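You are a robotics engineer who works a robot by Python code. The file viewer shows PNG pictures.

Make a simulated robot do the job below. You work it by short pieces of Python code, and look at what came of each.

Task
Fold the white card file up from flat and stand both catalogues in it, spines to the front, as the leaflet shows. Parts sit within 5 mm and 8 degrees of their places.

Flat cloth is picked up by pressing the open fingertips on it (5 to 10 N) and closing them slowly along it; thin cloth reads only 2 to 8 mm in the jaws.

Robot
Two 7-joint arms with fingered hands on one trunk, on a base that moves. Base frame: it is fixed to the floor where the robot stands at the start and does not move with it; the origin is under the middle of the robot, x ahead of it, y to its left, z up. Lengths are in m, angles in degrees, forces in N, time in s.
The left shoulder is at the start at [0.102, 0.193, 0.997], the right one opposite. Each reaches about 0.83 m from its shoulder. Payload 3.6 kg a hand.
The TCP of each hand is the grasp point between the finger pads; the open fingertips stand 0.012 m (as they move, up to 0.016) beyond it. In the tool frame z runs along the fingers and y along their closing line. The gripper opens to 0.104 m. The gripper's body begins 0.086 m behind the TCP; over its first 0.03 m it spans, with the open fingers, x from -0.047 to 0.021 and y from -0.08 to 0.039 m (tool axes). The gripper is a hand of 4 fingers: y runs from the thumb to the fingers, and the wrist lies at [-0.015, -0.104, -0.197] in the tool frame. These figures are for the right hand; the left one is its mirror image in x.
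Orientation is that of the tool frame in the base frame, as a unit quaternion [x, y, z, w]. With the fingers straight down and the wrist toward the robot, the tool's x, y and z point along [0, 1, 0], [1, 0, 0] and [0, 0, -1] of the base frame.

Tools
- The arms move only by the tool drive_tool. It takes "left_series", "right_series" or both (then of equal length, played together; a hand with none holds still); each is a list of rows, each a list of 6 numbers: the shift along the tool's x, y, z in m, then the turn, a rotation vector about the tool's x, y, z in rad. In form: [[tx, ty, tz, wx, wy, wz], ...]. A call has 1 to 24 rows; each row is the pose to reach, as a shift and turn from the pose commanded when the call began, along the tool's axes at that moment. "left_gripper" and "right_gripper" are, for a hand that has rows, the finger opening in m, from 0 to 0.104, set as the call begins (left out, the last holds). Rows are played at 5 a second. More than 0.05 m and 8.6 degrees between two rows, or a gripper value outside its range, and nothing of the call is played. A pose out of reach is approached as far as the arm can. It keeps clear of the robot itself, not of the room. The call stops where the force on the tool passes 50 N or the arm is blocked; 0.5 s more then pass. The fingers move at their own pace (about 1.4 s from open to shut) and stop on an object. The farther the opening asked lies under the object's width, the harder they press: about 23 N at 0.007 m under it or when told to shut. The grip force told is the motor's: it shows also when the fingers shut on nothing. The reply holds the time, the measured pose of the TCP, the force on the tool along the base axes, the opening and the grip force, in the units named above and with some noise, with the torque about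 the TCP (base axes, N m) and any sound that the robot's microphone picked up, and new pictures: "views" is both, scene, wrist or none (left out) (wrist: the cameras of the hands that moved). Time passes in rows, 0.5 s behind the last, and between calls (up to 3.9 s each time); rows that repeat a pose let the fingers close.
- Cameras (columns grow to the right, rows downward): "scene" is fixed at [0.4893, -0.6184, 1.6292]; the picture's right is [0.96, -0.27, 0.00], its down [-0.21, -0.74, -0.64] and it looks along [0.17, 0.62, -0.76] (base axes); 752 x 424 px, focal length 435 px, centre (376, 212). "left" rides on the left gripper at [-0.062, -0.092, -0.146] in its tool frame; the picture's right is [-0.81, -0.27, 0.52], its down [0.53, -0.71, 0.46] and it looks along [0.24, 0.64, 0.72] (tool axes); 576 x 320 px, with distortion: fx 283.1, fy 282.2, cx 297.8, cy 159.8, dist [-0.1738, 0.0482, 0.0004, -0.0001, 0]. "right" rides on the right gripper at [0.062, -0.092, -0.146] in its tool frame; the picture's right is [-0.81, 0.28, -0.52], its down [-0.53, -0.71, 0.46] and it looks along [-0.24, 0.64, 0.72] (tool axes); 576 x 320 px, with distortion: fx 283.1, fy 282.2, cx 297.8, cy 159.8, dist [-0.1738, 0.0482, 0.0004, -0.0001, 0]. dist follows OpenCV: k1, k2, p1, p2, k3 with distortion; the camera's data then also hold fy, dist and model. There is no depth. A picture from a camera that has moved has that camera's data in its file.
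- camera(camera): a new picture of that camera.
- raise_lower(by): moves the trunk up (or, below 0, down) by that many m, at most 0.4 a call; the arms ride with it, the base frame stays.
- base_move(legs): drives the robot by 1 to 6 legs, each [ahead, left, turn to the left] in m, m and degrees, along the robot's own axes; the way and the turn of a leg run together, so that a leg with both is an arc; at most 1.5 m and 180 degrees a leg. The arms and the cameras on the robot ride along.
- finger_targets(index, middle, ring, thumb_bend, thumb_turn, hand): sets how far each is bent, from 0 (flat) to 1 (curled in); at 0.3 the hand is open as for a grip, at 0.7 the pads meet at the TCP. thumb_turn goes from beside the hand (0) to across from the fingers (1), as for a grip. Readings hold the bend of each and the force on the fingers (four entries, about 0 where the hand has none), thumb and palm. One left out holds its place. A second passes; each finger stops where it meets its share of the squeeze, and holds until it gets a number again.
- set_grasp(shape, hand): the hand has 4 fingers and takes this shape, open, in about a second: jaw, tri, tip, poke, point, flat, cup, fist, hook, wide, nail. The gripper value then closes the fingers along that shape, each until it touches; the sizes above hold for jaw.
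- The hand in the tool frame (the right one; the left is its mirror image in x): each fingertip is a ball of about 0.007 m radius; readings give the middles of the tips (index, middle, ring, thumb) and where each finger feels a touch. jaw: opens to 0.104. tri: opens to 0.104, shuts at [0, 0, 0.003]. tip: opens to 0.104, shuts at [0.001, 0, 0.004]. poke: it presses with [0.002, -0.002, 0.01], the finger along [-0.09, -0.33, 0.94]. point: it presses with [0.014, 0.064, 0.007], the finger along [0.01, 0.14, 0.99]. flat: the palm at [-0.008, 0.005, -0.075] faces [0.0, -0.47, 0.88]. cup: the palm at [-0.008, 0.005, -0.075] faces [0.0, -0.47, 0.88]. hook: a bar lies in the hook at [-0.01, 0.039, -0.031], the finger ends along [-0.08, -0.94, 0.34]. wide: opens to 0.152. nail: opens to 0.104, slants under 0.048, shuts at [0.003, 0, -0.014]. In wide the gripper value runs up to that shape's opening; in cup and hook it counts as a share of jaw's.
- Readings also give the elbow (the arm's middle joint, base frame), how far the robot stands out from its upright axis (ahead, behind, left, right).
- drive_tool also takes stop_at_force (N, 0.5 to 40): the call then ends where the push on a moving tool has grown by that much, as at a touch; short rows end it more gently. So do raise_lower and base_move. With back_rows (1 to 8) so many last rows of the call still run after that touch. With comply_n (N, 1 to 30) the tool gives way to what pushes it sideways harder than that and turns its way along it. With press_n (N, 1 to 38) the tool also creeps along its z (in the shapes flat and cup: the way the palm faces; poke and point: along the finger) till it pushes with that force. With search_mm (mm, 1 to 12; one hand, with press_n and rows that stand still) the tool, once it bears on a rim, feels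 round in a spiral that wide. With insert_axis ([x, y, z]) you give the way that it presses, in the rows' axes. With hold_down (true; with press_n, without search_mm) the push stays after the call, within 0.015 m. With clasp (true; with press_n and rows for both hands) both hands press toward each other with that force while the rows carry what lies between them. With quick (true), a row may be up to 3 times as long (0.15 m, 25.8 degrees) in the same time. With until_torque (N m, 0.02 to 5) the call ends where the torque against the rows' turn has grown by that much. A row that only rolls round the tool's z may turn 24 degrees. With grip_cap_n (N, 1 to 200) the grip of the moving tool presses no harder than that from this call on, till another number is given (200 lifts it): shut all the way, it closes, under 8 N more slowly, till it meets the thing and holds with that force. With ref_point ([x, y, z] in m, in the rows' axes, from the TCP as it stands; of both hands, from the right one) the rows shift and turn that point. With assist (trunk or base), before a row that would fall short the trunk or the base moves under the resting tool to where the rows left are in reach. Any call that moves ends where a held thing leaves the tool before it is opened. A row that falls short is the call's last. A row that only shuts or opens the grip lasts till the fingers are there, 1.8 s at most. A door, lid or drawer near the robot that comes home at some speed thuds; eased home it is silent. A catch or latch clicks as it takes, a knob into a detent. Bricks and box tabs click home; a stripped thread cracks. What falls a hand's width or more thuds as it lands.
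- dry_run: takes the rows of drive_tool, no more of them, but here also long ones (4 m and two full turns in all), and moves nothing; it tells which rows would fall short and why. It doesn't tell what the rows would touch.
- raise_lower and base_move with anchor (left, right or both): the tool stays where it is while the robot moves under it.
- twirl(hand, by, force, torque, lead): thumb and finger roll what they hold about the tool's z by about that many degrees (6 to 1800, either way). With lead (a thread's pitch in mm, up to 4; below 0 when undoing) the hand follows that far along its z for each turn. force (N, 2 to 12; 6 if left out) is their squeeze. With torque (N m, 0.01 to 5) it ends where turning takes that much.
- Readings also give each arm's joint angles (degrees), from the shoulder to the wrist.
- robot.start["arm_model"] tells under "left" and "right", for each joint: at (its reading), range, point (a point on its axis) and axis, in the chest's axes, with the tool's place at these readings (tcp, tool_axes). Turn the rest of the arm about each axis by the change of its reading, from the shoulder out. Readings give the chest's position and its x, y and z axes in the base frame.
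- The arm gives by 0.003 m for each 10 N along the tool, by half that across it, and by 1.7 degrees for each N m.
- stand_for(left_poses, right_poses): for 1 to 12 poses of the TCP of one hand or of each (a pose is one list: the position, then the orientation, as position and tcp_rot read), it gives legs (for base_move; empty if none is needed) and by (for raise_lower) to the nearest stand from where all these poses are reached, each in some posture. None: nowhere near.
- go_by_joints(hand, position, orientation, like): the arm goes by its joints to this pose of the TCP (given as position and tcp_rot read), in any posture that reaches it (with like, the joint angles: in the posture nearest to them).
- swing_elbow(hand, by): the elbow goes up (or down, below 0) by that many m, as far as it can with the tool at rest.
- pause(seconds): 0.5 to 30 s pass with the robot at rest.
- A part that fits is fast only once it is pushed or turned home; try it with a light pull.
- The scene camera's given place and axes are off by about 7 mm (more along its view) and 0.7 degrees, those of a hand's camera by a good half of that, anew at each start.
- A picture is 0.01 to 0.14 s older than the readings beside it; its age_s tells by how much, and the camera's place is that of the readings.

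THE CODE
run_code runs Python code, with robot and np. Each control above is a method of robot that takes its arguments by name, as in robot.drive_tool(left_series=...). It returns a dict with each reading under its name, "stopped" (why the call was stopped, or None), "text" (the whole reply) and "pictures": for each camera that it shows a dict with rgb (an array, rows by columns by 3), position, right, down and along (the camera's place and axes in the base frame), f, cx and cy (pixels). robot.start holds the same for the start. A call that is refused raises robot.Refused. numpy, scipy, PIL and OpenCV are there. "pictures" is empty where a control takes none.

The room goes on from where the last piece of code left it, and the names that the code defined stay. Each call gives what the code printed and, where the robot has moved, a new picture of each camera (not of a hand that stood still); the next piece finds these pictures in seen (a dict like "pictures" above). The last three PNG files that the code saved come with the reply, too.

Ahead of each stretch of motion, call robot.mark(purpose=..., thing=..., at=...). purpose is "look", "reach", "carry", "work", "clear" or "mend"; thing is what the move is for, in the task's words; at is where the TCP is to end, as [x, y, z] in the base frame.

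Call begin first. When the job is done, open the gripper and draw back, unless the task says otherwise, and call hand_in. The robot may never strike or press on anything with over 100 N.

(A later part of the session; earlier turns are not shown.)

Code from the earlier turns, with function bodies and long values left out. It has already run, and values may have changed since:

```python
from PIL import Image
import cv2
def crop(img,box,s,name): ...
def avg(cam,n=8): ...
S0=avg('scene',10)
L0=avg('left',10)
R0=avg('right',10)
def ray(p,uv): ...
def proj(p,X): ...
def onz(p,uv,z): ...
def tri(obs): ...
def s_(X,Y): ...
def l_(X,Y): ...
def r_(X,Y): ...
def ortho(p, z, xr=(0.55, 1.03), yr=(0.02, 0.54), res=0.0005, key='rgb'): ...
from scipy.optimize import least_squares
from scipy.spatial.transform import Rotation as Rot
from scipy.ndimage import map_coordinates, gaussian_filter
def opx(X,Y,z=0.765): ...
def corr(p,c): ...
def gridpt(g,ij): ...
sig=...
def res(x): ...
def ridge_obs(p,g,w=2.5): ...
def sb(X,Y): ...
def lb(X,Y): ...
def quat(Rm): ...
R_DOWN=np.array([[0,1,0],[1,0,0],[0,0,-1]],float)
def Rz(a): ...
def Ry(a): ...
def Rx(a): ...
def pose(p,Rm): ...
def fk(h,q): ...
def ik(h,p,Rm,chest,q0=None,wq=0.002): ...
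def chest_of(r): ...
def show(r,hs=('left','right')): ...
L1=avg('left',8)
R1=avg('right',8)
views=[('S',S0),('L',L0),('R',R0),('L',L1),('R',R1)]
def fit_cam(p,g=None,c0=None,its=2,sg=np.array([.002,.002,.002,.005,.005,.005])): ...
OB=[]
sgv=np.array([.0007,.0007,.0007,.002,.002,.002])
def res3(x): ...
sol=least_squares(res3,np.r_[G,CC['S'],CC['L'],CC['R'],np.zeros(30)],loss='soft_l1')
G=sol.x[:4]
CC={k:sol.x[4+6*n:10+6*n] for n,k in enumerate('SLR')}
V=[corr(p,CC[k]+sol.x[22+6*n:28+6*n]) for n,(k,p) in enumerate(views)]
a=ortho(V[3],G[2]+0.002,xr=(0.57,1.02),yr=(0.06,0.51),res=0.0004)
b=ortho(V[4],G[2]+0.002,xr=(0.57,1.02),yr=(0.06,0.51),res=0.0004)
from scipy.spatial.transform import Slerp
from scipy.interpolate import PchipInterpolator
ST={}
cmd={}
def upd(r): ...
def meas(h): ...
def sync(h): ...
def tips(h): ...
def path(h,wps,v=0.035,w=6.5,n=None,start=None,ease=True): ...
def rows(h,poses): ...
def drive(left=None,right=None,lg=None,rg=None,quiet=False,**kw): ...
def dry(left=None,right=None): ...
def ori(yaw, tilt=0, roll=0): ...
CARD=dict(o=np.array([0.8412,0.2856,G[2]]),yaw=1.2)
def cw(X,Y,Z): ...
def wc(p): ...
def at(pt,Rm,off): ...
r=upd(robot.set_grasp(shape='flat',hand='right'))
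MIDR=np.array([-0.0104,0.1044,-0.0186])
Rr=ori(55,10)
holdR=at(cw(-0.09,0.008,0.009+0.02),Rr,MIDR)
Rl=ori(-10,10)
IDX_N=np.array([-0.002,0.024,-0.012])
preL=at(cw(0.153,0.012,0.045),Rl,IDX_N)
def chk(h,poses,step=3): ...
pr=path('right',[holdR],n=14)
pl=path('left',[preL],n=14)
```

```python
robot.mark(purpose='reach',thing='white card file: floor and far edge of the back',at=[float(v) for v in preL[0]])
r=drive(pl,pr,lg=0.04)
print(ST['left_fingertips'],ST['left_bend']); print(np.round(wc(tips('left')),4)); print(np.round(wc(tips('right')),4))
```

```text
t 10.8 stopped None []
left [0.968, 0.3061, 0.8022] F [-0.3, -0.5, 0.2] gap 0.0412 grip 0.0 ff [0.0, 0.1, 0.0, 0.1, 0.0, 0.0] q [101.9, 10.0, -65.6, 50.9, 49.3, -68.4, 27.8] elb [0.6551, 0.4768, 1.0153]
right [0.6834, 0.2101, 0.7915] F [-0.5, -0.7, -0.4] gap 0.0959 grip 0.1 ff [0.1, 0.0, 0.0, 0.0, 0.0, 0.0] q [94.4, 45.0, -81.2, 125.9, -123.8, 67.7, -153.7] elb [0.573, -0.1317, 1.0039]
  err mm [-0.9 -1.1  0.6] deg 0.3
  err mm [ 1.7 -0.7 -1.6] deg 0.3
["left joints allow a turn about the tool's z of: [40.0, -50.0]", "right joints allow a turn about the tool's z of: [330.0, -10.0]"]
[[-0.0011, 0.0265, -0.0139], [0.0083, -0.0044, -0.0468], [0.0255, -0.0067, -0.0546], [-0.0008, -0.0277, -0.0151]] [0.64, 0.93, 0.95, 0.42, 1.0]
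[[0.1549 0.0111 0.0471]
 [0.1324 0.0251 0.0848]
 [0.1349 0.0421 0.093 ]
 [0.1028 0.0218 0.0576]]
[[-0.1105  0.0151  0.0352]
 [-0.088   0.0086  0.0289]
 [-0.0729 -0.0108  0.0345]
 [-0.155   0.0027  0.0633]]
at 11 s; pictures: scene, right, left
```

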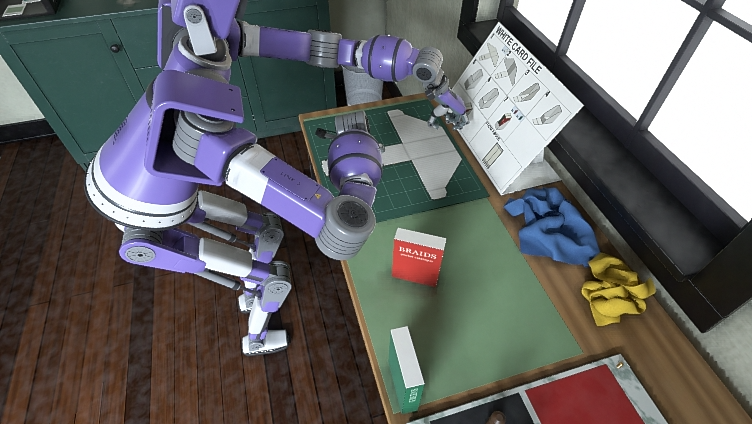

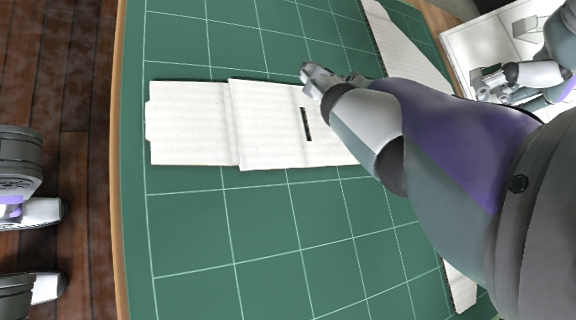

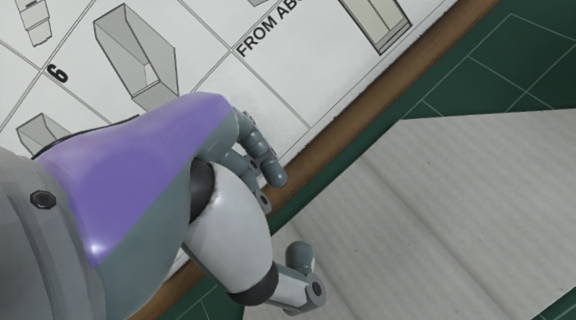

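```python
L2=avg('left',6); R2=avg('right',6); S2=avg('scene',4)
for k,p in(('L',L2),('R',R2)):
    q,c,n=fit_cam(corr(p,CC[k]),its=3); print(k,np.round(c,4),n)
    if n>40: views.append((k,p)); OB.append(ridge_obs(q,G))
def refit():
    global G,CC,sol
    sol=least_squares(res3,np.r_[G,CC['S'],CC['L'],CC['R'],np.zeros(6*len(views))],loss='soft_l1')
    G=sol.x[:4]; CC={k:sol.x[4+6*n:10+6*n] for n,k in enumerate('SLR')}
    print(G,np.sqrt(np.diag(np.linalg.inv(sol.jac.T@sol.jac)))[:4]); print({k:np.round(v,4) for k,v in CC.items()})
refit()
def view(p,box,s,name,pts=(),lines=(),gam=1):
    im=Image.fromarray(p['rgb']).crop(box); im=np.array(im.resize((int(im.width*s),int(im.height*s)),Image.LANCZOS))
    if gam!=1: im=np.clip((im/255.)**gam*255,0,255).astype(np.uint8)
    im=np.ascontiguousarray(im)
    f=lambda X:(proj(p,X)-np.array(box[:2]))*s
    for X in pts:
        u=f(X)[0]; rad=0.007*p['f']/((np.array(X)-p['position'])@p['along'])*s
        cv2.circle(im,tuple(int(a) for a in u),int(abs(rad)),(255,255,0),1,cv2.LINE_AA)
    for Ln in lines:
        Ln=np.array(Ln); D=np.concatenate([np.linspace(a,b,8) for a,b in zip(Ln[:-1],Ln[1:])])
        Dc=D-p['position']; zc=Dc@p['along']; ok=(zc>0.02)&(np.hypot(Dc@p['right'],Dc@p['down'])<1.6*zc)
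        U=f(D)
        for i in range(len(D)-1):
            if ok[i] and ok[i+1]: cv2.line(im,tuple(int(a*16) for a in U[i]),tuple(int(a*16) for a in U[i+1]),(255,0,255),1,cv2.LINE_AA,4)
    Image.fromarray(im).save(name)
view(corr(L2,CC['L']),(200,80,400,320),5,'a.png',tips('left'),gam=0.7)
view(corr(R2,CC['R']),(446,0,576,130),8,'b.png',tips('left'),gam=0.8)
view(corr(S2,CC['S']),(390,60,510,180),8,'c.png',tips('left'))
```

```text
L [ 0.0001 -0.0012 -0.0002 -0.0004  0.     -0.0004] 58
R [-0.0019 -0.0024  0.0003  0.0002 -0.0007  0.0039] 337
[0.5943129  0.08077964 0.76434401 0.02228637] [0.00103992 0.00102514 0.00275356 0.00192952]
{'S': array([ 0.0067, -0.0013, -0.0073,  0.0022,  0.0004, -0.0065]), 'L': array([-0.0017, -0.005 ,  0.0042, -0.0021,  0.0029,  0.0048]), 'R': array([-0.0028,  0.0021, -0.0032, -0.0019, -0.    , -0.0028])}
at 11 s; pictures: a.png, b.png, c.png
```

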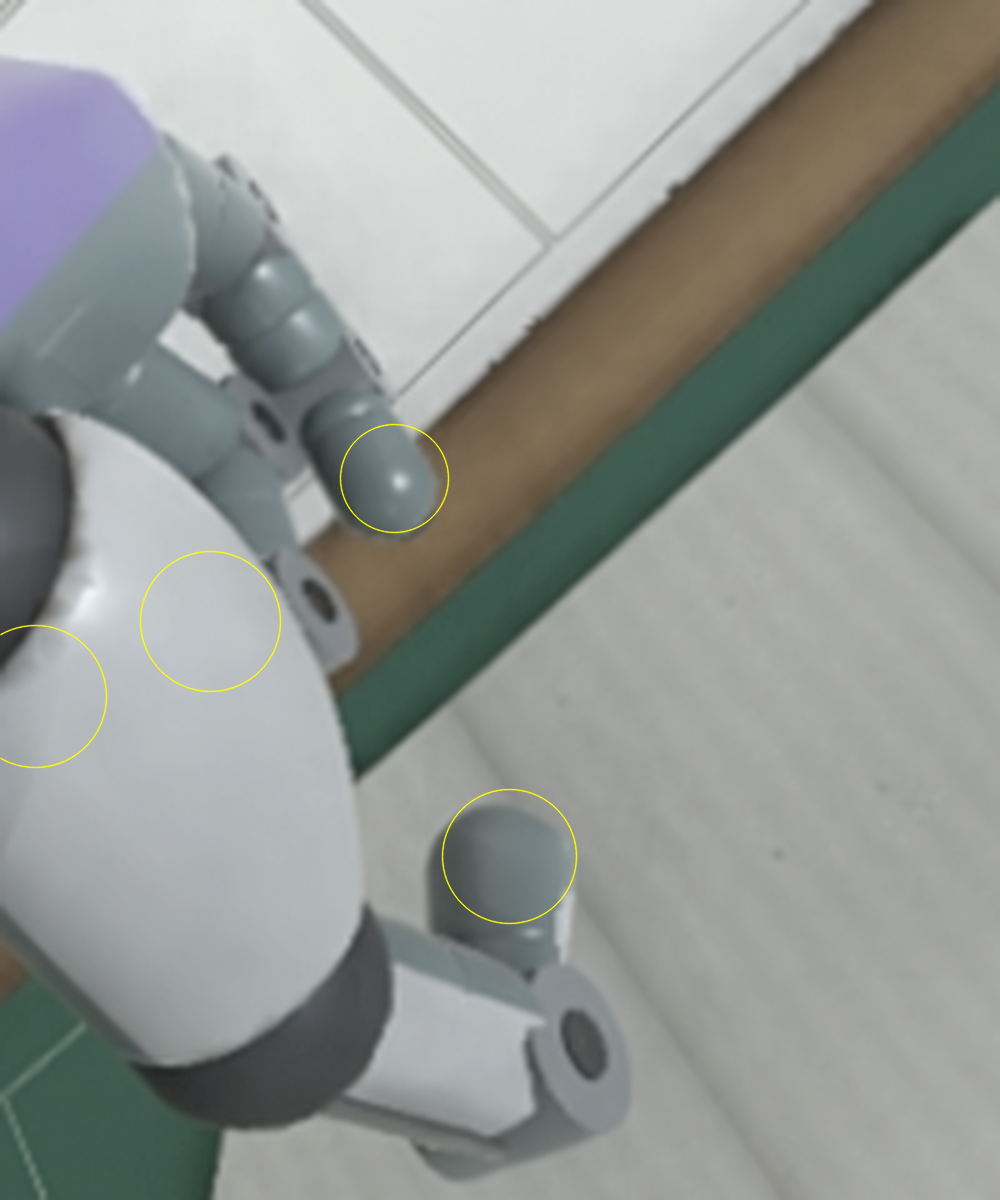

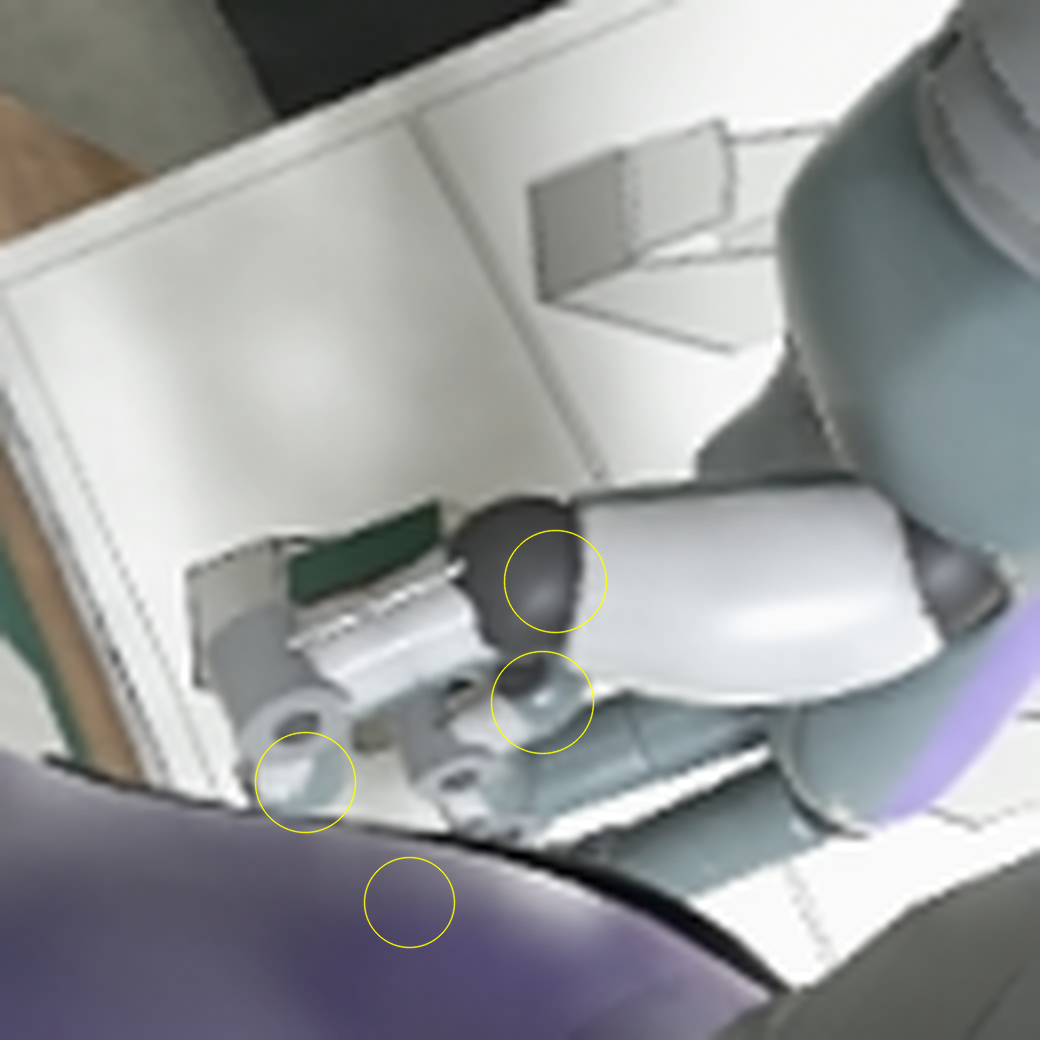

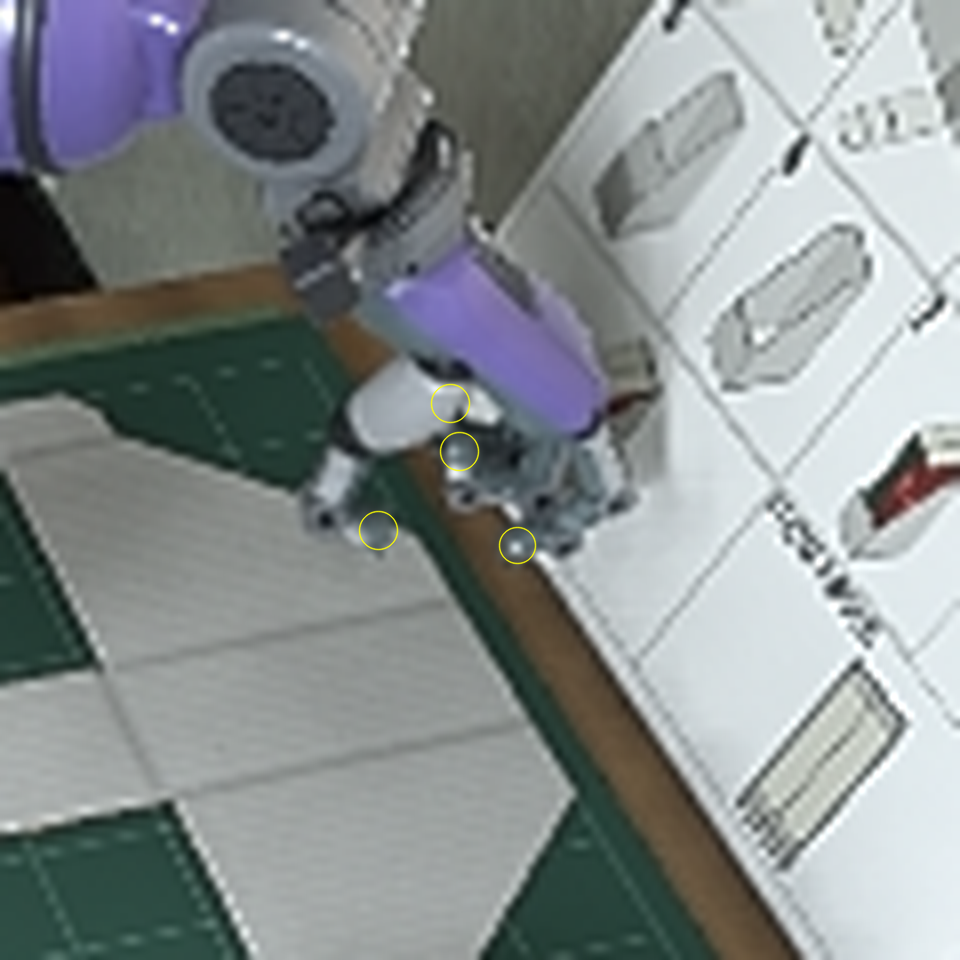

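```python
Lc=corr(L2,CC['L']); Sc=corr(S2,CC['S']); pL,RL=meas('left')
def la(X,Y): return np.array([200+X/5,80+Y/5])
def sc(X,Y): return np.array([390+X/8,60+Y/8])
def on_tool_x(p,uv,x):
    d=ray(p,uv)[0]@RL; o=(p['position']-pL)@RL; return o+d*(x-o[0])/d[0]
for k,a,b in(('tip',la(388,487),sc(517,545)),('DIP',la(368,357),sc(563,548)),('PIP',la(258,203),sc(620,502)),('thumbIP',la(583,1045),sc(325,517)),('thumbtip',la(500,868),sc(378,530))):
    X,e=tri([(Lc,a),(Sc,b)]); print(k,np.round((X-pL)@RL,4),e,[np.round(on_tool_x(Lc,a,x),4) for x in(-0.001,-0.009)])
crop(S2['rgb'],(420,95,480,145),18,'a.png')
```

```text
tip [ 0.0008  0.0271 -0.0127] [array([-0.1, -0.1]), array([-0.,  0.])] [array([-0.001 ,  0.0238, -0.0164]), array([-0.009 ,  0.0089, -0.0337])]
DIP [-0.0052  0.0425 -0.0183] [array([0.7, 0.6]), array([ 0.2, -0.1])] [array([-0.001 ,  0.0522, -0.0096]), array([-0.009 ,  0.0335, -0.0278])]
PIP [-0.0063  0.0559 -0.0408] [array([-0.7, -0.4]), array([-0.1,  0.2])] [array([-0.001 ,  0.0702, -0.0297]), array([-0.009 ,  0.0491, -0.0452])]
thumbIP [-0.0053 -0.0513 -0.0226] [array([0. , 0.1]), array([0., 0.])] [array([-0.001 , -0.0485, -0.013 ]), array([-0.009 , -0.0537, -0.0307])]
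thumbtip [ 0.0014 -0.0274 -0.0137] [array([-0.1, -0.4]), array([-0.1,  0. ])] [array([-0.001 , -0.0299, -0.0187]), array([-0.009 , -0.0376, -0.0357])]
at 11 s; pictures: a.png
```

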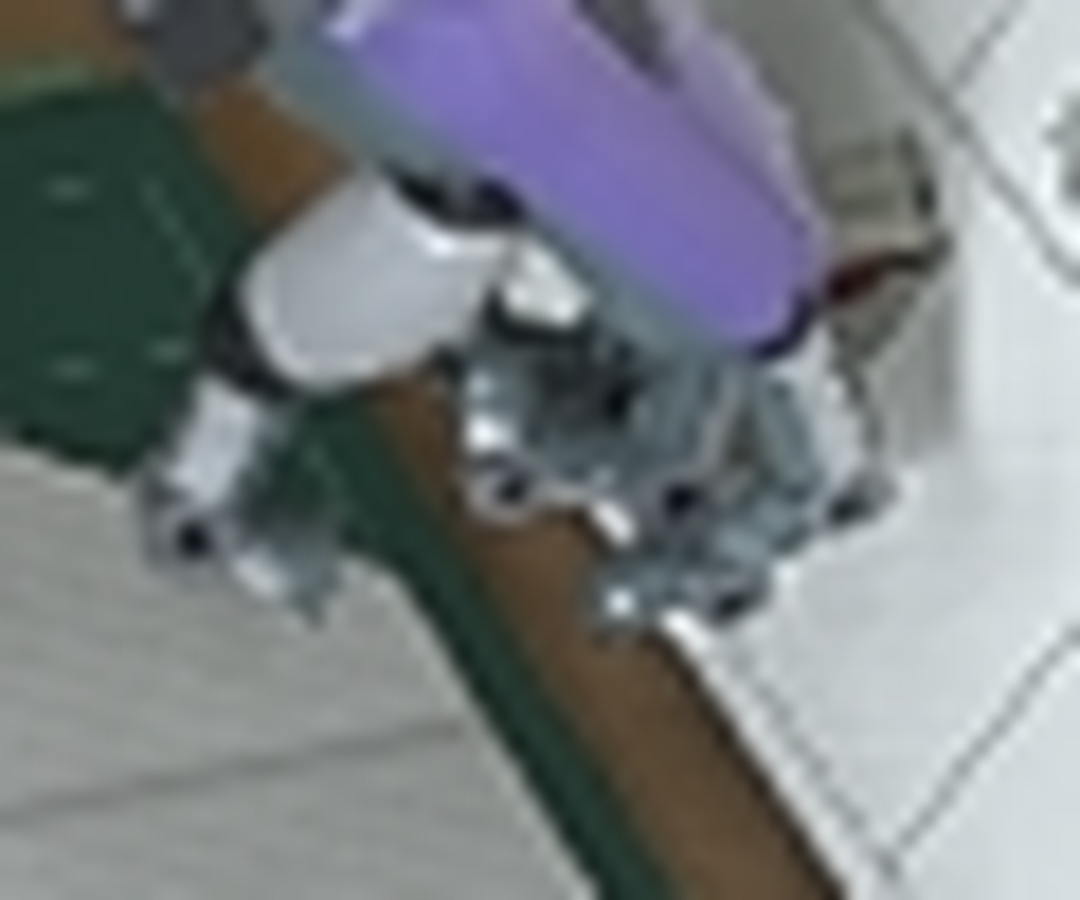

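```python
Lc=corr(L2,CC['L'])
print('far edge',np.round(onz(Lc,[la(355,780),la(680,500),la(990,222)],G[2]+0.002),4))
CARD=dict(o=np.array([0.8442,0.2857,G[2]]),yaw=1.22)
print(np.round(wc(onz(Lc,[la(355,780),la(680,500),la(990,222)],G[2]+0.002)),4))
IDX_N=np.array([-0.0011,0.0265,-0.0139])
Rl=ori(0,4)
robot.mark(purpose='reach',thing='white card file: hold the floor down',at=[0.685,0.21,0.769])
a=at(cw(-0.09,0.008,0.014),Rr,MIDR)
r=drive(path('left',[at(cw(0.157,0.012,0.016),Rl,IDX_N)],n=4),path('right',[a],n=4),quiet=True)
r=drive(right=path('right',[at(cw(-0.09,0.008,0.000),Rr,MIDR)],n=8,ease=False),stop_at_force=3)
print(np.round(wc(tips('right')),4),ST['right_fingertips']); print(np.round(wc(tips('left')),4))
```

```text
far edge [[0.9881 0.3465 0.7663]
 [0.9881 0.2779 0.7663]
 [0.9883 0.2161 0.7663]]
[[ 0.1452  0.0577  0.002 ]
 [ 0.1437 -0.0109  0.002 ]
 [ 0.1426 -0.0726  0.002 ]]
t 14.3 stopped stopped in row 8 (right hand): the force on the tool changed by as much as was asked; the commanded pose now lies on the row's line, as far along as the tool got []
right [0.6843, 0.2108, 0.7695] F [0.2, 1.2, 1.4] gap 0.0959 grip 0.1 ff [0.1, 1.9, 0.1, 0.0, 0.0, 0.1] q [91.8, 44.6, -82.5, 123.8, -126.9, 64.9, -154.6] elb [0.5697, -0.1298, 0.9945]
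  err mm [-0.4 -0.1  5.3] deg 0.6
["right joints allow a turn about the tool's z of: [150.0, -10.0]", "stopped in row 8 (right hand): the force on the tool changed by as much as was asked; the commanded pose now lies on the row's line, as far along as the tool got"]
[[-0.1128  0.0159  0.0139]
 [-0.087   0.0105  0.0085]
 [-0.0752 -0.01    0.0133]
 [-0.1575  0.0032  0.0418]] [[0.0126, 0.0964, -0.025], [-0.0113, 0.1081, -0.0214], [-0.033, 0.098, -0.0245], [0.041, 0.0556, -0.0465]]
[[0.1578 0.0124 0.0169]
 [0.1294 0.0224 0.0518]
 [0.128  0.0397 0.0598]
 [0.1038 0.0138 0.0218]]
at 14 s; pictures: scene, right, left
```

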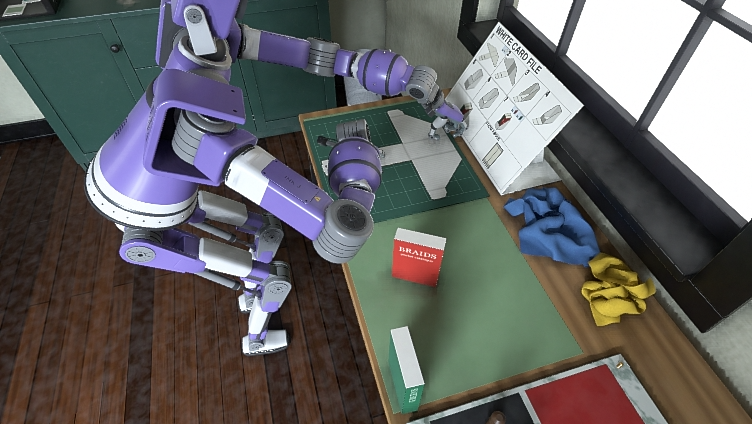

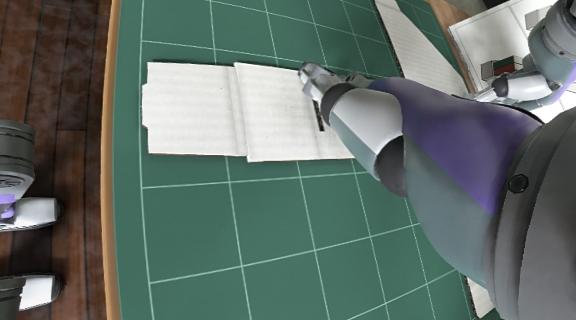

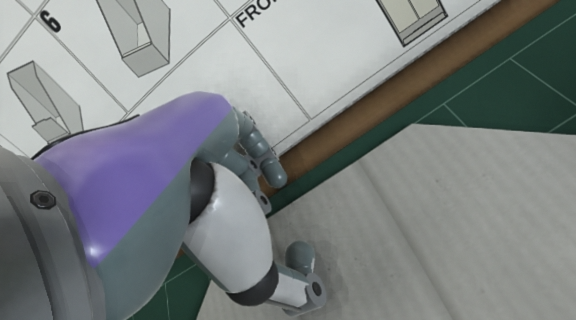

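```python
robot.mark(purpose='reach',thing='white card file: nail under the far edge of the back',at=[0.975,0.297,0.759])
p,_=cmd['right']; cmd['right']=(p,Rr)
r=drive(path('left',[at(cw(0.1555,0.012,0.012),Rl,IDX_N)],n=2),[(p+[0,0,-0.0015],Rr),(p+[0,0,-0.003],Rr)],quiet=True)
r=drive(left=path('left',[at(cw(0.1555,0.012,0.002),Rl,IDX_N)],n=7,ease=False),stop_at_force=1.5)
show(r,['right'])
print(np.round(wc(tips('right')),4)); print(np.round(wc(tips('left')),4)); print({k:v for k,v in r.items() if 'touch' in k})
```

```text
t 16.9 stopped stopped in row 6 (left hand): the force on the tool changed by as much as was asked; the commanded pose now lies on the row's line, as far along as the tool got []
left [0.9711, 0.3025, 0.758] F [0.7, -0.5, 1.8] gap 0.0409 grip 0.1 ff [1.2, 0.1, 0.0, 0.0, 0.0, 0.0] q [96.5, 9.8, -67.7, 53.7, 37.1, -63.4, 45.0] elb [0.6456, 0.4788, 0.9854]
  err mm [-0.9  0.4  3.7] deg 0.1
["left joints allow a turn about the tool's z of: [50.0, -40.0]", "stopped in row 6 (left hand): the force on the tool changed by as much as was asked; the commanded pose now lies on the row's line, as far along as the tool got"]
t 16.9 stopped stopped in row 6 (left hand): the force on the tool changed by as much as was asked; the commanded pose now lies on the row's line, as far along as the tool got []
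right [0.6865, 0.2127, 0.7695] F [0.0, 2.1, 3.2] gap 0.0959 grip 0.0 ff [0.0, 3.1, 0.0, 0.0, 0.1, 0.2] q [91.3, 45.3, -82.2, 124.2, -128.1, 63.4, -154.8] elb [0.5667, -0.1333, 0.9905]
[[-0.1112  0.0178  0.0167]
 [-0.0876  0.0085  0.008 ]
 [-0.0735 -0.0079  0.0162]
 [-0.1564  0.0043  0.0434]]
[[0.1546 0.0124 0.0057]
 [0.1263 0.0225 0.0406]
 [0.1249 0.0397 0.0486]
 [0.1006 0.0139 0.0106]]
{'left_touch': [[-0.0053, 0.0239, -0.0071], None, None, None], 'right_touch': [None, [-0.0114, 0.1046, -0.0114], None, None]}
at 17 s; pictures: scene, left
```

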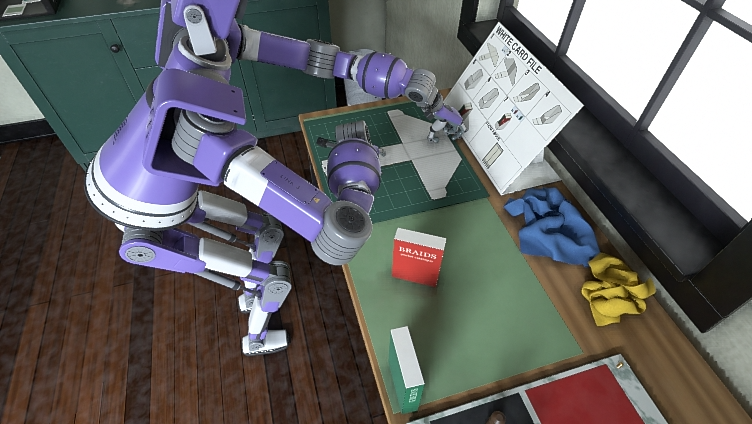

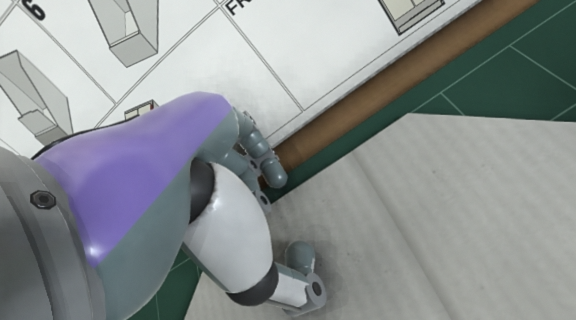

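```python
robot.mark(purpose='work',thing='white card file: raise the back',at=[0.961,0.302,0.758])
p,_=cmd['left']; cmd['left']=(p,Rl)
r=drive(left=path('left',[(p+[-0.010,0,-0.0003],Rl)],n=5,ease=False),stop_at_force=3)
show(r,['right'])
print(np.round(wc(tips('left')),4)); print({k:v for k,v in r.items() if 'touch' in k})
L3=corr(avg('left',4),CC['L'])
view(L3,(220,110,420,260),6,'a.png',tips('left')[:1],gam=0.7)
```

```text
t 18.8 stopped stopped in row 5 (left hand): the force on the tool changed by as much as was asked; the commanded pose now lies on the row's line, as far along as the tool got []
left [0.9619, 0.3014, 0.7597] F [1.1, 0.2, 0.8] gap 0.0419 grip 0.1 ff [2.2, 0.0, 0.0, 0.0, 0.0, 0.1] q [95.6, 11.5, -67.7, 58.2, 36.3, -65.4, 46.9] elb [0.6378, 0.4902, 0.984]
  err mm [ 0.8 -1.1  2. ] deg 0.1
["left joints allow a turn about the tool's z of: [50.0, -40.0]", "stopped in row 5 (left hand): the force on the tool changed by as much as was asked; the commanded pose now lies on the row's line, as far along as the tool got"]
t 18.8 stopped stopped in row 5 (left hand): the force on the tool changed by as much as was asked; the commanded pose now lies on the row's line, as far along as the tool got []
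right [0.6856, 0.2131, 0.769] F [-0.4, 0.2, 1.0] gap 0.0959 grip 0.1 ff [0.0, 1.6, 0.0, 0.1, 0.0, 0.0] q [91.2, 45.4, -82.2, 124.3, -128.2, 63.2, -154.9] elb [0.5644, -0.1345, 0.9881]
[[0.1466 0.0115 0.0068]
 [0.117  0.0216 0.0423]
 [0.1156 0.0388 0.0503]
 [0.0914 0.0129 0.0123]]
{'left_touch': [[0.0022, 0.0244, -0.008], None, None, None], 'right_touch': [None, [-0.01, 0.1051, -0.0131], None, None]}
at 19 s; pictures: scene, left, a.png
```

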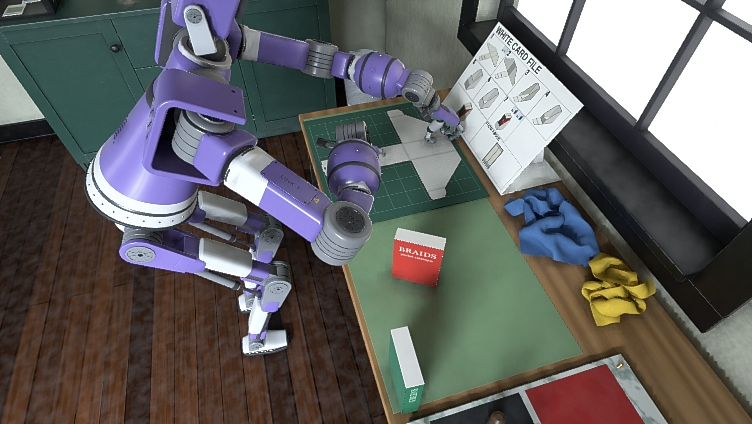

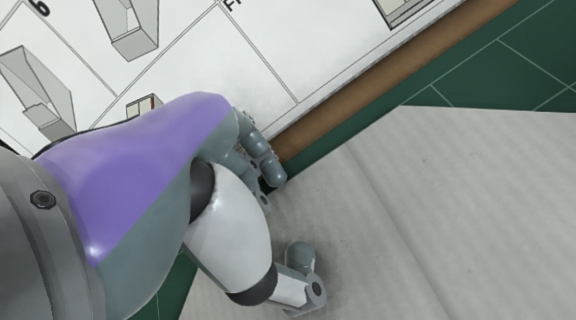

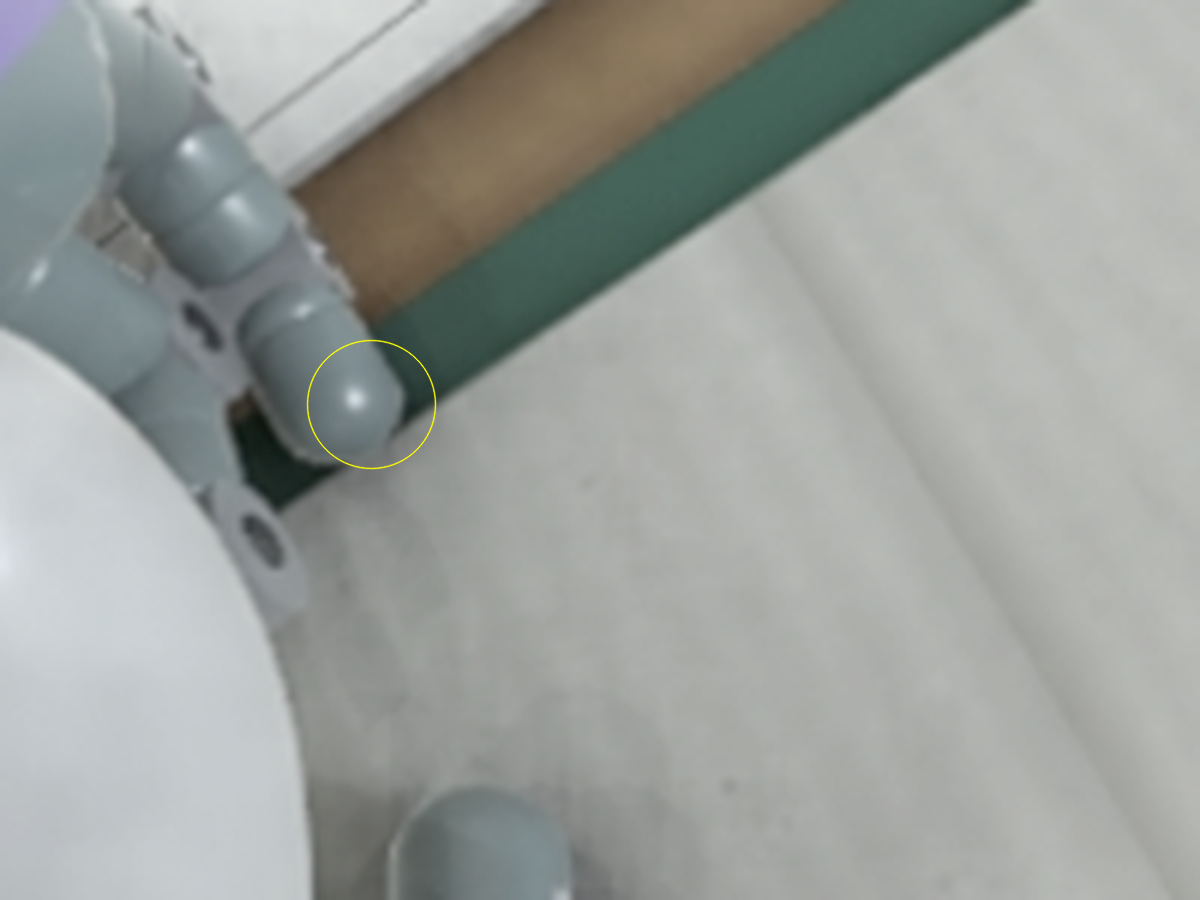

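```python
robot.mark(purpose='work',thing='white card file: raise the back',at=[0.958,0.302,0.78])
def arcL(th,rad,Y=0.012,dx=0.003,dz=0.006):
    t=np.radians(th); return at(cw(rad*np.cos(t)+dx,Y,rad*np.sin(t)+dz),Rl,IDX_N)
p,_=cmd['right']
pl=[arcL(t,0.1415) for t in(0.7,2,3.5,5.5,8)]
r=drive(pl,[(p+[0,0,-0.002],Rr)])
print(np.round(wc(tips('left')),4)); print({k:v for k,v in r.items() if 'touch' in k})
L3=corr(avg('left',4),CC['L']); S3=corr(avg('scene',4),CC['S'])
view(S3,(370,80,490,210),8,'a.png')
```

```text
t 20.3 stopped None []
left [0.9614, 0.3, 0.7779] F [0.2, 0.7, -0.8] gap 0.0402 grip 0.1 ff [0.0, 0.1, 0.0, 0.1, 0.0, 0.1] q [96.6, 12.4, -67.0, 60.9, 36.8, -67.9, 47.1] elb [0.6418, 0.4956, 0.9875]
right [0.6865, 0.2132, 0.7668] F [-1.0, -0.3, 0.4] gap 0.0959 grip 0.0 ff [0.0, 0.7, 0.0, 0.0, 0.1, 0.0] q [91.1, 45.1, -82.4, 124.0, -128.3, 63.3, -154.8] elb [0.5646, -0.1313, 0.9887]
  err mm [ 1.8 -1.8 -0.1] deg 0.1
  err mm [2.2 2.4 2.3] deg 2.1
["left joints allow a turn about the tool's z of: [60.0, -50.0]", "right joints allow a turn about the tool's z of: [70.0, -10.0]"]
[[0.1452 0.0104 0.0257]
 [0.1165 0.0202 0.0605]
 [0.1151 0.0374 0.0685]
 [0.0909 0.0116 0.0305]]
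{'right_touch': [None, [-0.0112, 0.1084, -0.0154], None, None]}
at 20 s; pictures: scene, left, a.png
```

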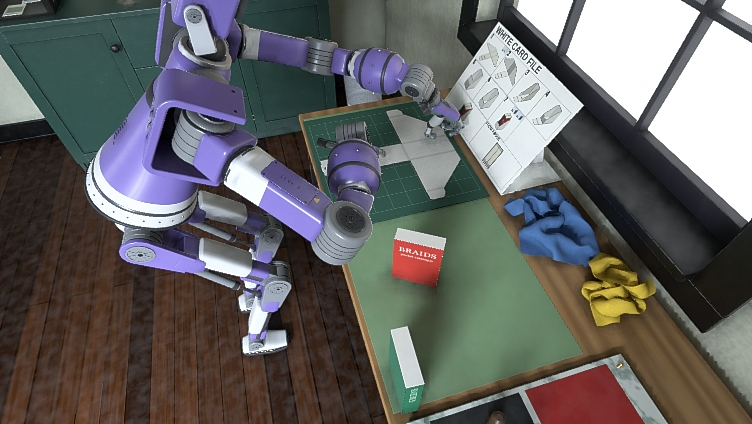

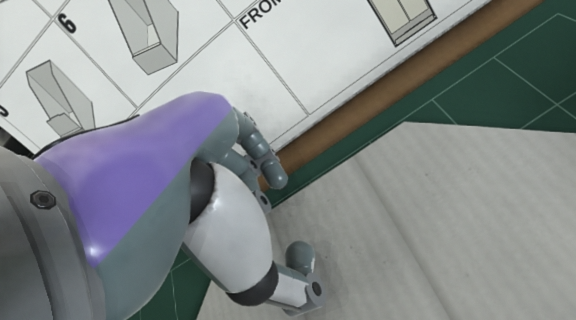

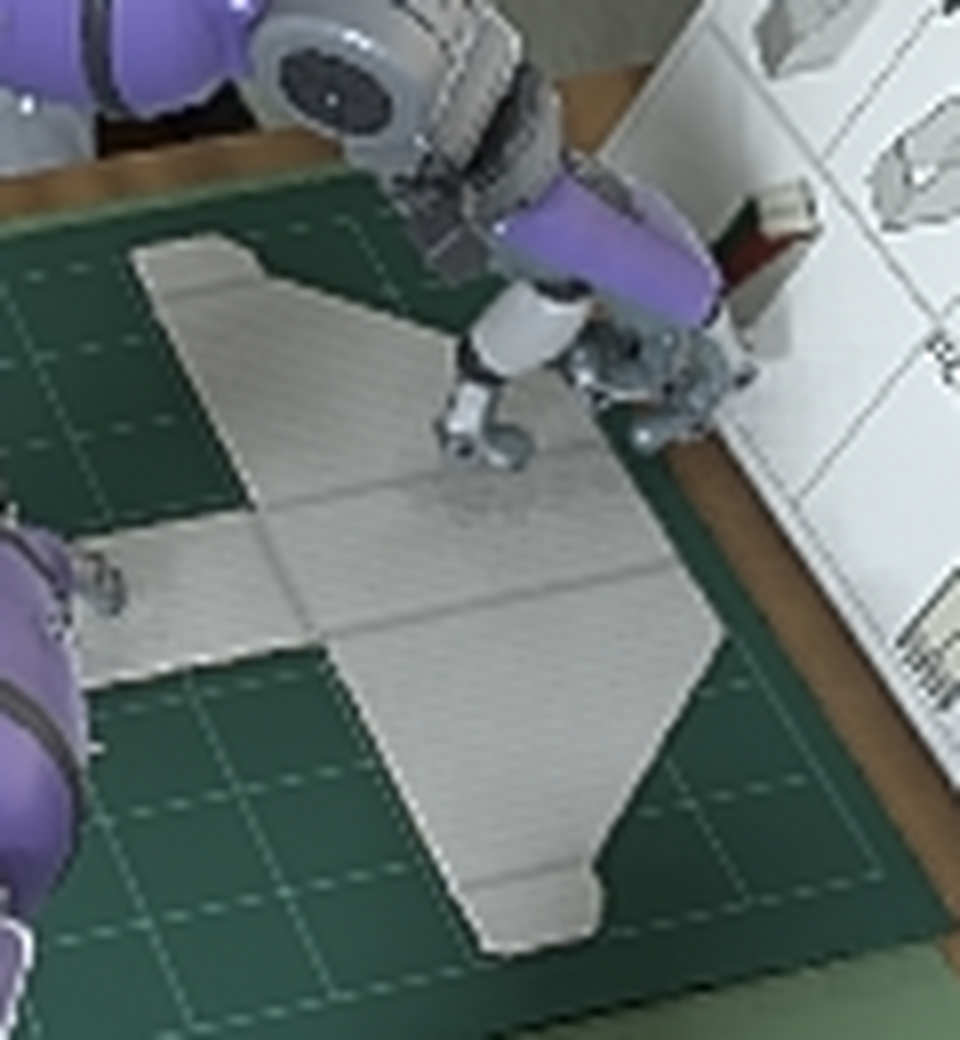

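```python
def T(Rm=np.eye(3),t=(0,0,0)):
    M=np.eye(4);M[:3,:3]=Rm;M[:3,3]=t;return M
WB=0.0368;LW=0.1317;LF=0.1344;HF=0.0566;WS=0.0062;HI=0.0526
# state: x,y,yaw, back, wingL, wingR, earL, earR, front, strip, inner
NAMES=['x','y','yaw','back','wL','wR','eL','eR','front','strip','inner']
def frames(s):
    B=T(Rz(s[2]),(s[0],s[1],G[2]+0.0008)); F={'floor':B}
    F['back']=B@T(Ry(-s[3]))
    for n,sg,w,e in(('L',1,s[4],s[6]),('R',-1,s[5],s[7])):
        F['w'+n]=F['back']@T(Rx(sg*w),(0,sg*WB,0)); F['e'+n]=F['w'+n]@T(Rx(sg*e),(0,sg*LW,0))
    F['front']=B@T(Ry(s[8]),(-LF,0,0)); F['strip']=F['front']@T(Ry(s[9]),(-HF,0,0)); F['inner']=F['strip']@T(Ry(s[10]),(-WS,0,0))
    return F
POLY={'floor':[(0,.0384),(-LF,.0384),(-LF,-.0384),(0,-.0384)],'back':[(0,WB),(.1448,WB),(.1448,-WB),(0,-WB)],
'front':[(0,.0384),(-HF,.0384),(-HF,-.0384),(0,-.0384)],'strip':[(0,.034),(-WS,.034),(-WS,-.034),(0,-.034)],
'inner':[(0,.034),(-HI,.0315),(-HI,.0145),(-HI-.003,.014),(-HI-.003,-.014),(-HI,-.0145),(-HI,-.0315),(0,-.034)]}
for n,sg in(('L',1),('R',-1)):
    POLY['w'+n]=[(.0023,0),(.1448,0),(.1448,sg*.041),(.0539,sg*LW),(.0023,sg*LW)]
    POLY['e'+n]=[(.003,0),(.052,0),(.052,sg*.019),(.042,sg*.0335),(.006,sg*.0335),(.003,sg*.03)]
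def pw(F,k,pt): return (F[k]@np.r_[pt,[0]*(3-len(pt)),1])[:3]
def wire(s):
    F=frames(s); out=[[pw(F,k,q) for q in v+[v[0]]] for k,v in POLY.items()]
    out.append([pw(F,'floor',q) for q in[(-.1256,.016),(-.1308,.016),(-.1308,-.016),(-.1256,-.016),(-.1256,.016)]]); return out
def samples():
    out=[]
    for k,v in POLY.items():
        c=np.mean(v,0)
        for a,b in zip(v,v[1:]+v[:1]):
            a=np.array(a);b=np.array(b);Ln=np.linalg.norm(b-a)
            if Ln<0.012: continue
            for t in np.arange(0.003,Ln-0.002,0.003): out.append((k,a+(b-a)*t/Ln,(b-a)/Ln,c))
    return out
SM=samples(); SK=np.array([q[0] for q in SM]); SP=np.array([np.r_[q[1],0,1] for q in SM]); STG=np.array([np.r_[q[2],0,0] for q in SM]); SCN=np.array([np.r_[q[3],0,1] for q in SM])
def spts(s,A=SP):
    F=frames(s); o=np.zeros((len(A),3))
    for k in F: m=SK==k; o[m]=(A[m]@F[k].T)[:,:3]
    return o
def edge_obs(p,s,w):
    img=gaussian_filter(p['rgb'].astype(float),(0.5,0.5,0)); W=spts(s); Dc=W-p['position']; zc=Dc@p['along']
    U=proj(p,W); tg=proj(p,W+0.001*spts(s,STG))-U; tg/=np.linalg.norm(tg,axis=1,keepdims=True); nn=np.c_[-tg[:,1],tg[:,0]]
    nn*=np.sign(((U-proj(p,spts(s,SCN)))*nn).sum(1))[:,None]; out=[]
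    ss=np.arange(-w-3,w+3.01,0.25)
    for i in range(len(W)):
        if zc[i]<0.03 or np.hypot(Dc[i]@p['right'],Dc[i]@p['down'])>1.5*zc[i]: continue
        if not(4<U[i,0]<img.shape[1]-4 and 4<U[i,1]<img.shape[0]-4): continue
        Q=U[i]+ss[:,None]*nn[i]-0.5; col=np.stack([map_coordinates(img[...,c],[Q[:,1],Q[:,0]],order=1,mode='nearest') for c in range(3)],1)
        g=-np.gradient(col[:,0]); m=10+np.argmax(g[10:-10]); ci=col[m-9]; co=col[m+10]
        if ci[0]-co[0]<30 or np.ptp(ci)>0.13*ci.max()+4 or ci[0]<70: continue
        if not(co[1]>1.25*co[0] and co[1]>co[2]) and not (co[0]>1.35*co[2]): continue
        ww=np.clip(g[m-4:m+5]-g[m]*.5,0,None); off=(ww*ss[m-4:m+5]).sum()/ww.sum()
        out.append(np.r_[i,U[i]+off*nn[i],nn[i]])
    return np.array(out).reshape(-1,5)
def fit_card(ps,s0,free,ws=(6,3,2),manual=()):
    s=np.array(s0,float); ix=[NAMES.index(f) for f in free]; sc_=np.array([.02,.02,10]+[30]*8)[ix]
    for w in ws:
        O=[edge_obs(p,s,w) for p in ps] if w else [np.zeros((0,5))]*len(ps); s00=s.copy()
        def f(x):
            t=s.copy();t[ix]=x;W=spts(t);F=frames(t)
            return np.concatenate([((proj(p,W[o[:,0].astype(int)])-o[:,1:3])*o[:,3:]).sum(1)/0.6 for p,o in zip(ps,O) if len(o)]+[(proj(p,pw(F,k,q))[0]-uv)/0.4 for p,k,q,uv in manual]+[(x-s00[ix])/sc_])
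        so=least_squares(f,s[ix],loss='cauchy' if w else 'linear',x_scale=sc_); s[ix]=so.x
    print('fit',{NAMES[i]:round(s[i],4 if i<2 else 1) for i in ix},[len(o) for o in O],'med',round(np.median(np.abs(so.fun))*.6,2))
    return s
CS=np.r_[0.8442,0.2857,1.22,np.zeros(8)]
for nm,ps in(('start',[corr(R1,CC['R'])]),('start',[corr(L1,CC['L'])]),('startS',[corr(S0,CC['S'])])): s_start=fit_card(ps,CS,['x','y','yaw'])
R3=corr(avg('right',4),CC['R'])
for p in(S3,L3,R3): fit_card([p],CS,['x','y','yaw'])
CS=fit_card([S3,L3,R3],CS,['x','y','yaw','back'])
view(R3,(0,0,576,320),2.5,'a.png',tips('right'),wire(CS)); view(L3,(0,0,576,320),2.5,'b.png',tips('left'),wire(CS))
```

```text
fit {'x': np.float64(0.8463), 'y': np.float64(0.2871), 'yaw': np.float64(1.2)} [432] med 0.21
fit {'x': np.float64(0.8458), 'y': np.float64(0.2856), 'yaw': np.float64(1.5)} [291] med 0.26
fit {'x': np.float64(0.8441), 'y': np.float64(0.2878), 'yaw': np.float64(1.2)} [450] med 0.14
fit {'x': np.float64(0.841), 'y': np.float64(0.2888), 'yaw': np.float64(1.3)} [331] med 0.14
fit {'x': np.float64(0.8433), 'y': np.float64(0.2875), 'yaw': np.float64(1.5)} [74] med 0.16
fit {'x': np.float64(0.8443), 'y': np.float64(0.2888), 'yaw': np.float64(1.3)} [179] med 0.51
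fit {'x': np.float64(0.841), 'y': np.float64(0.2878), 'yaw': np.float64(1.0), 'back': np.float64(1.4)} [331, 72, 197] med 0.28
at 20 s; pictures: a.png, b.png
```

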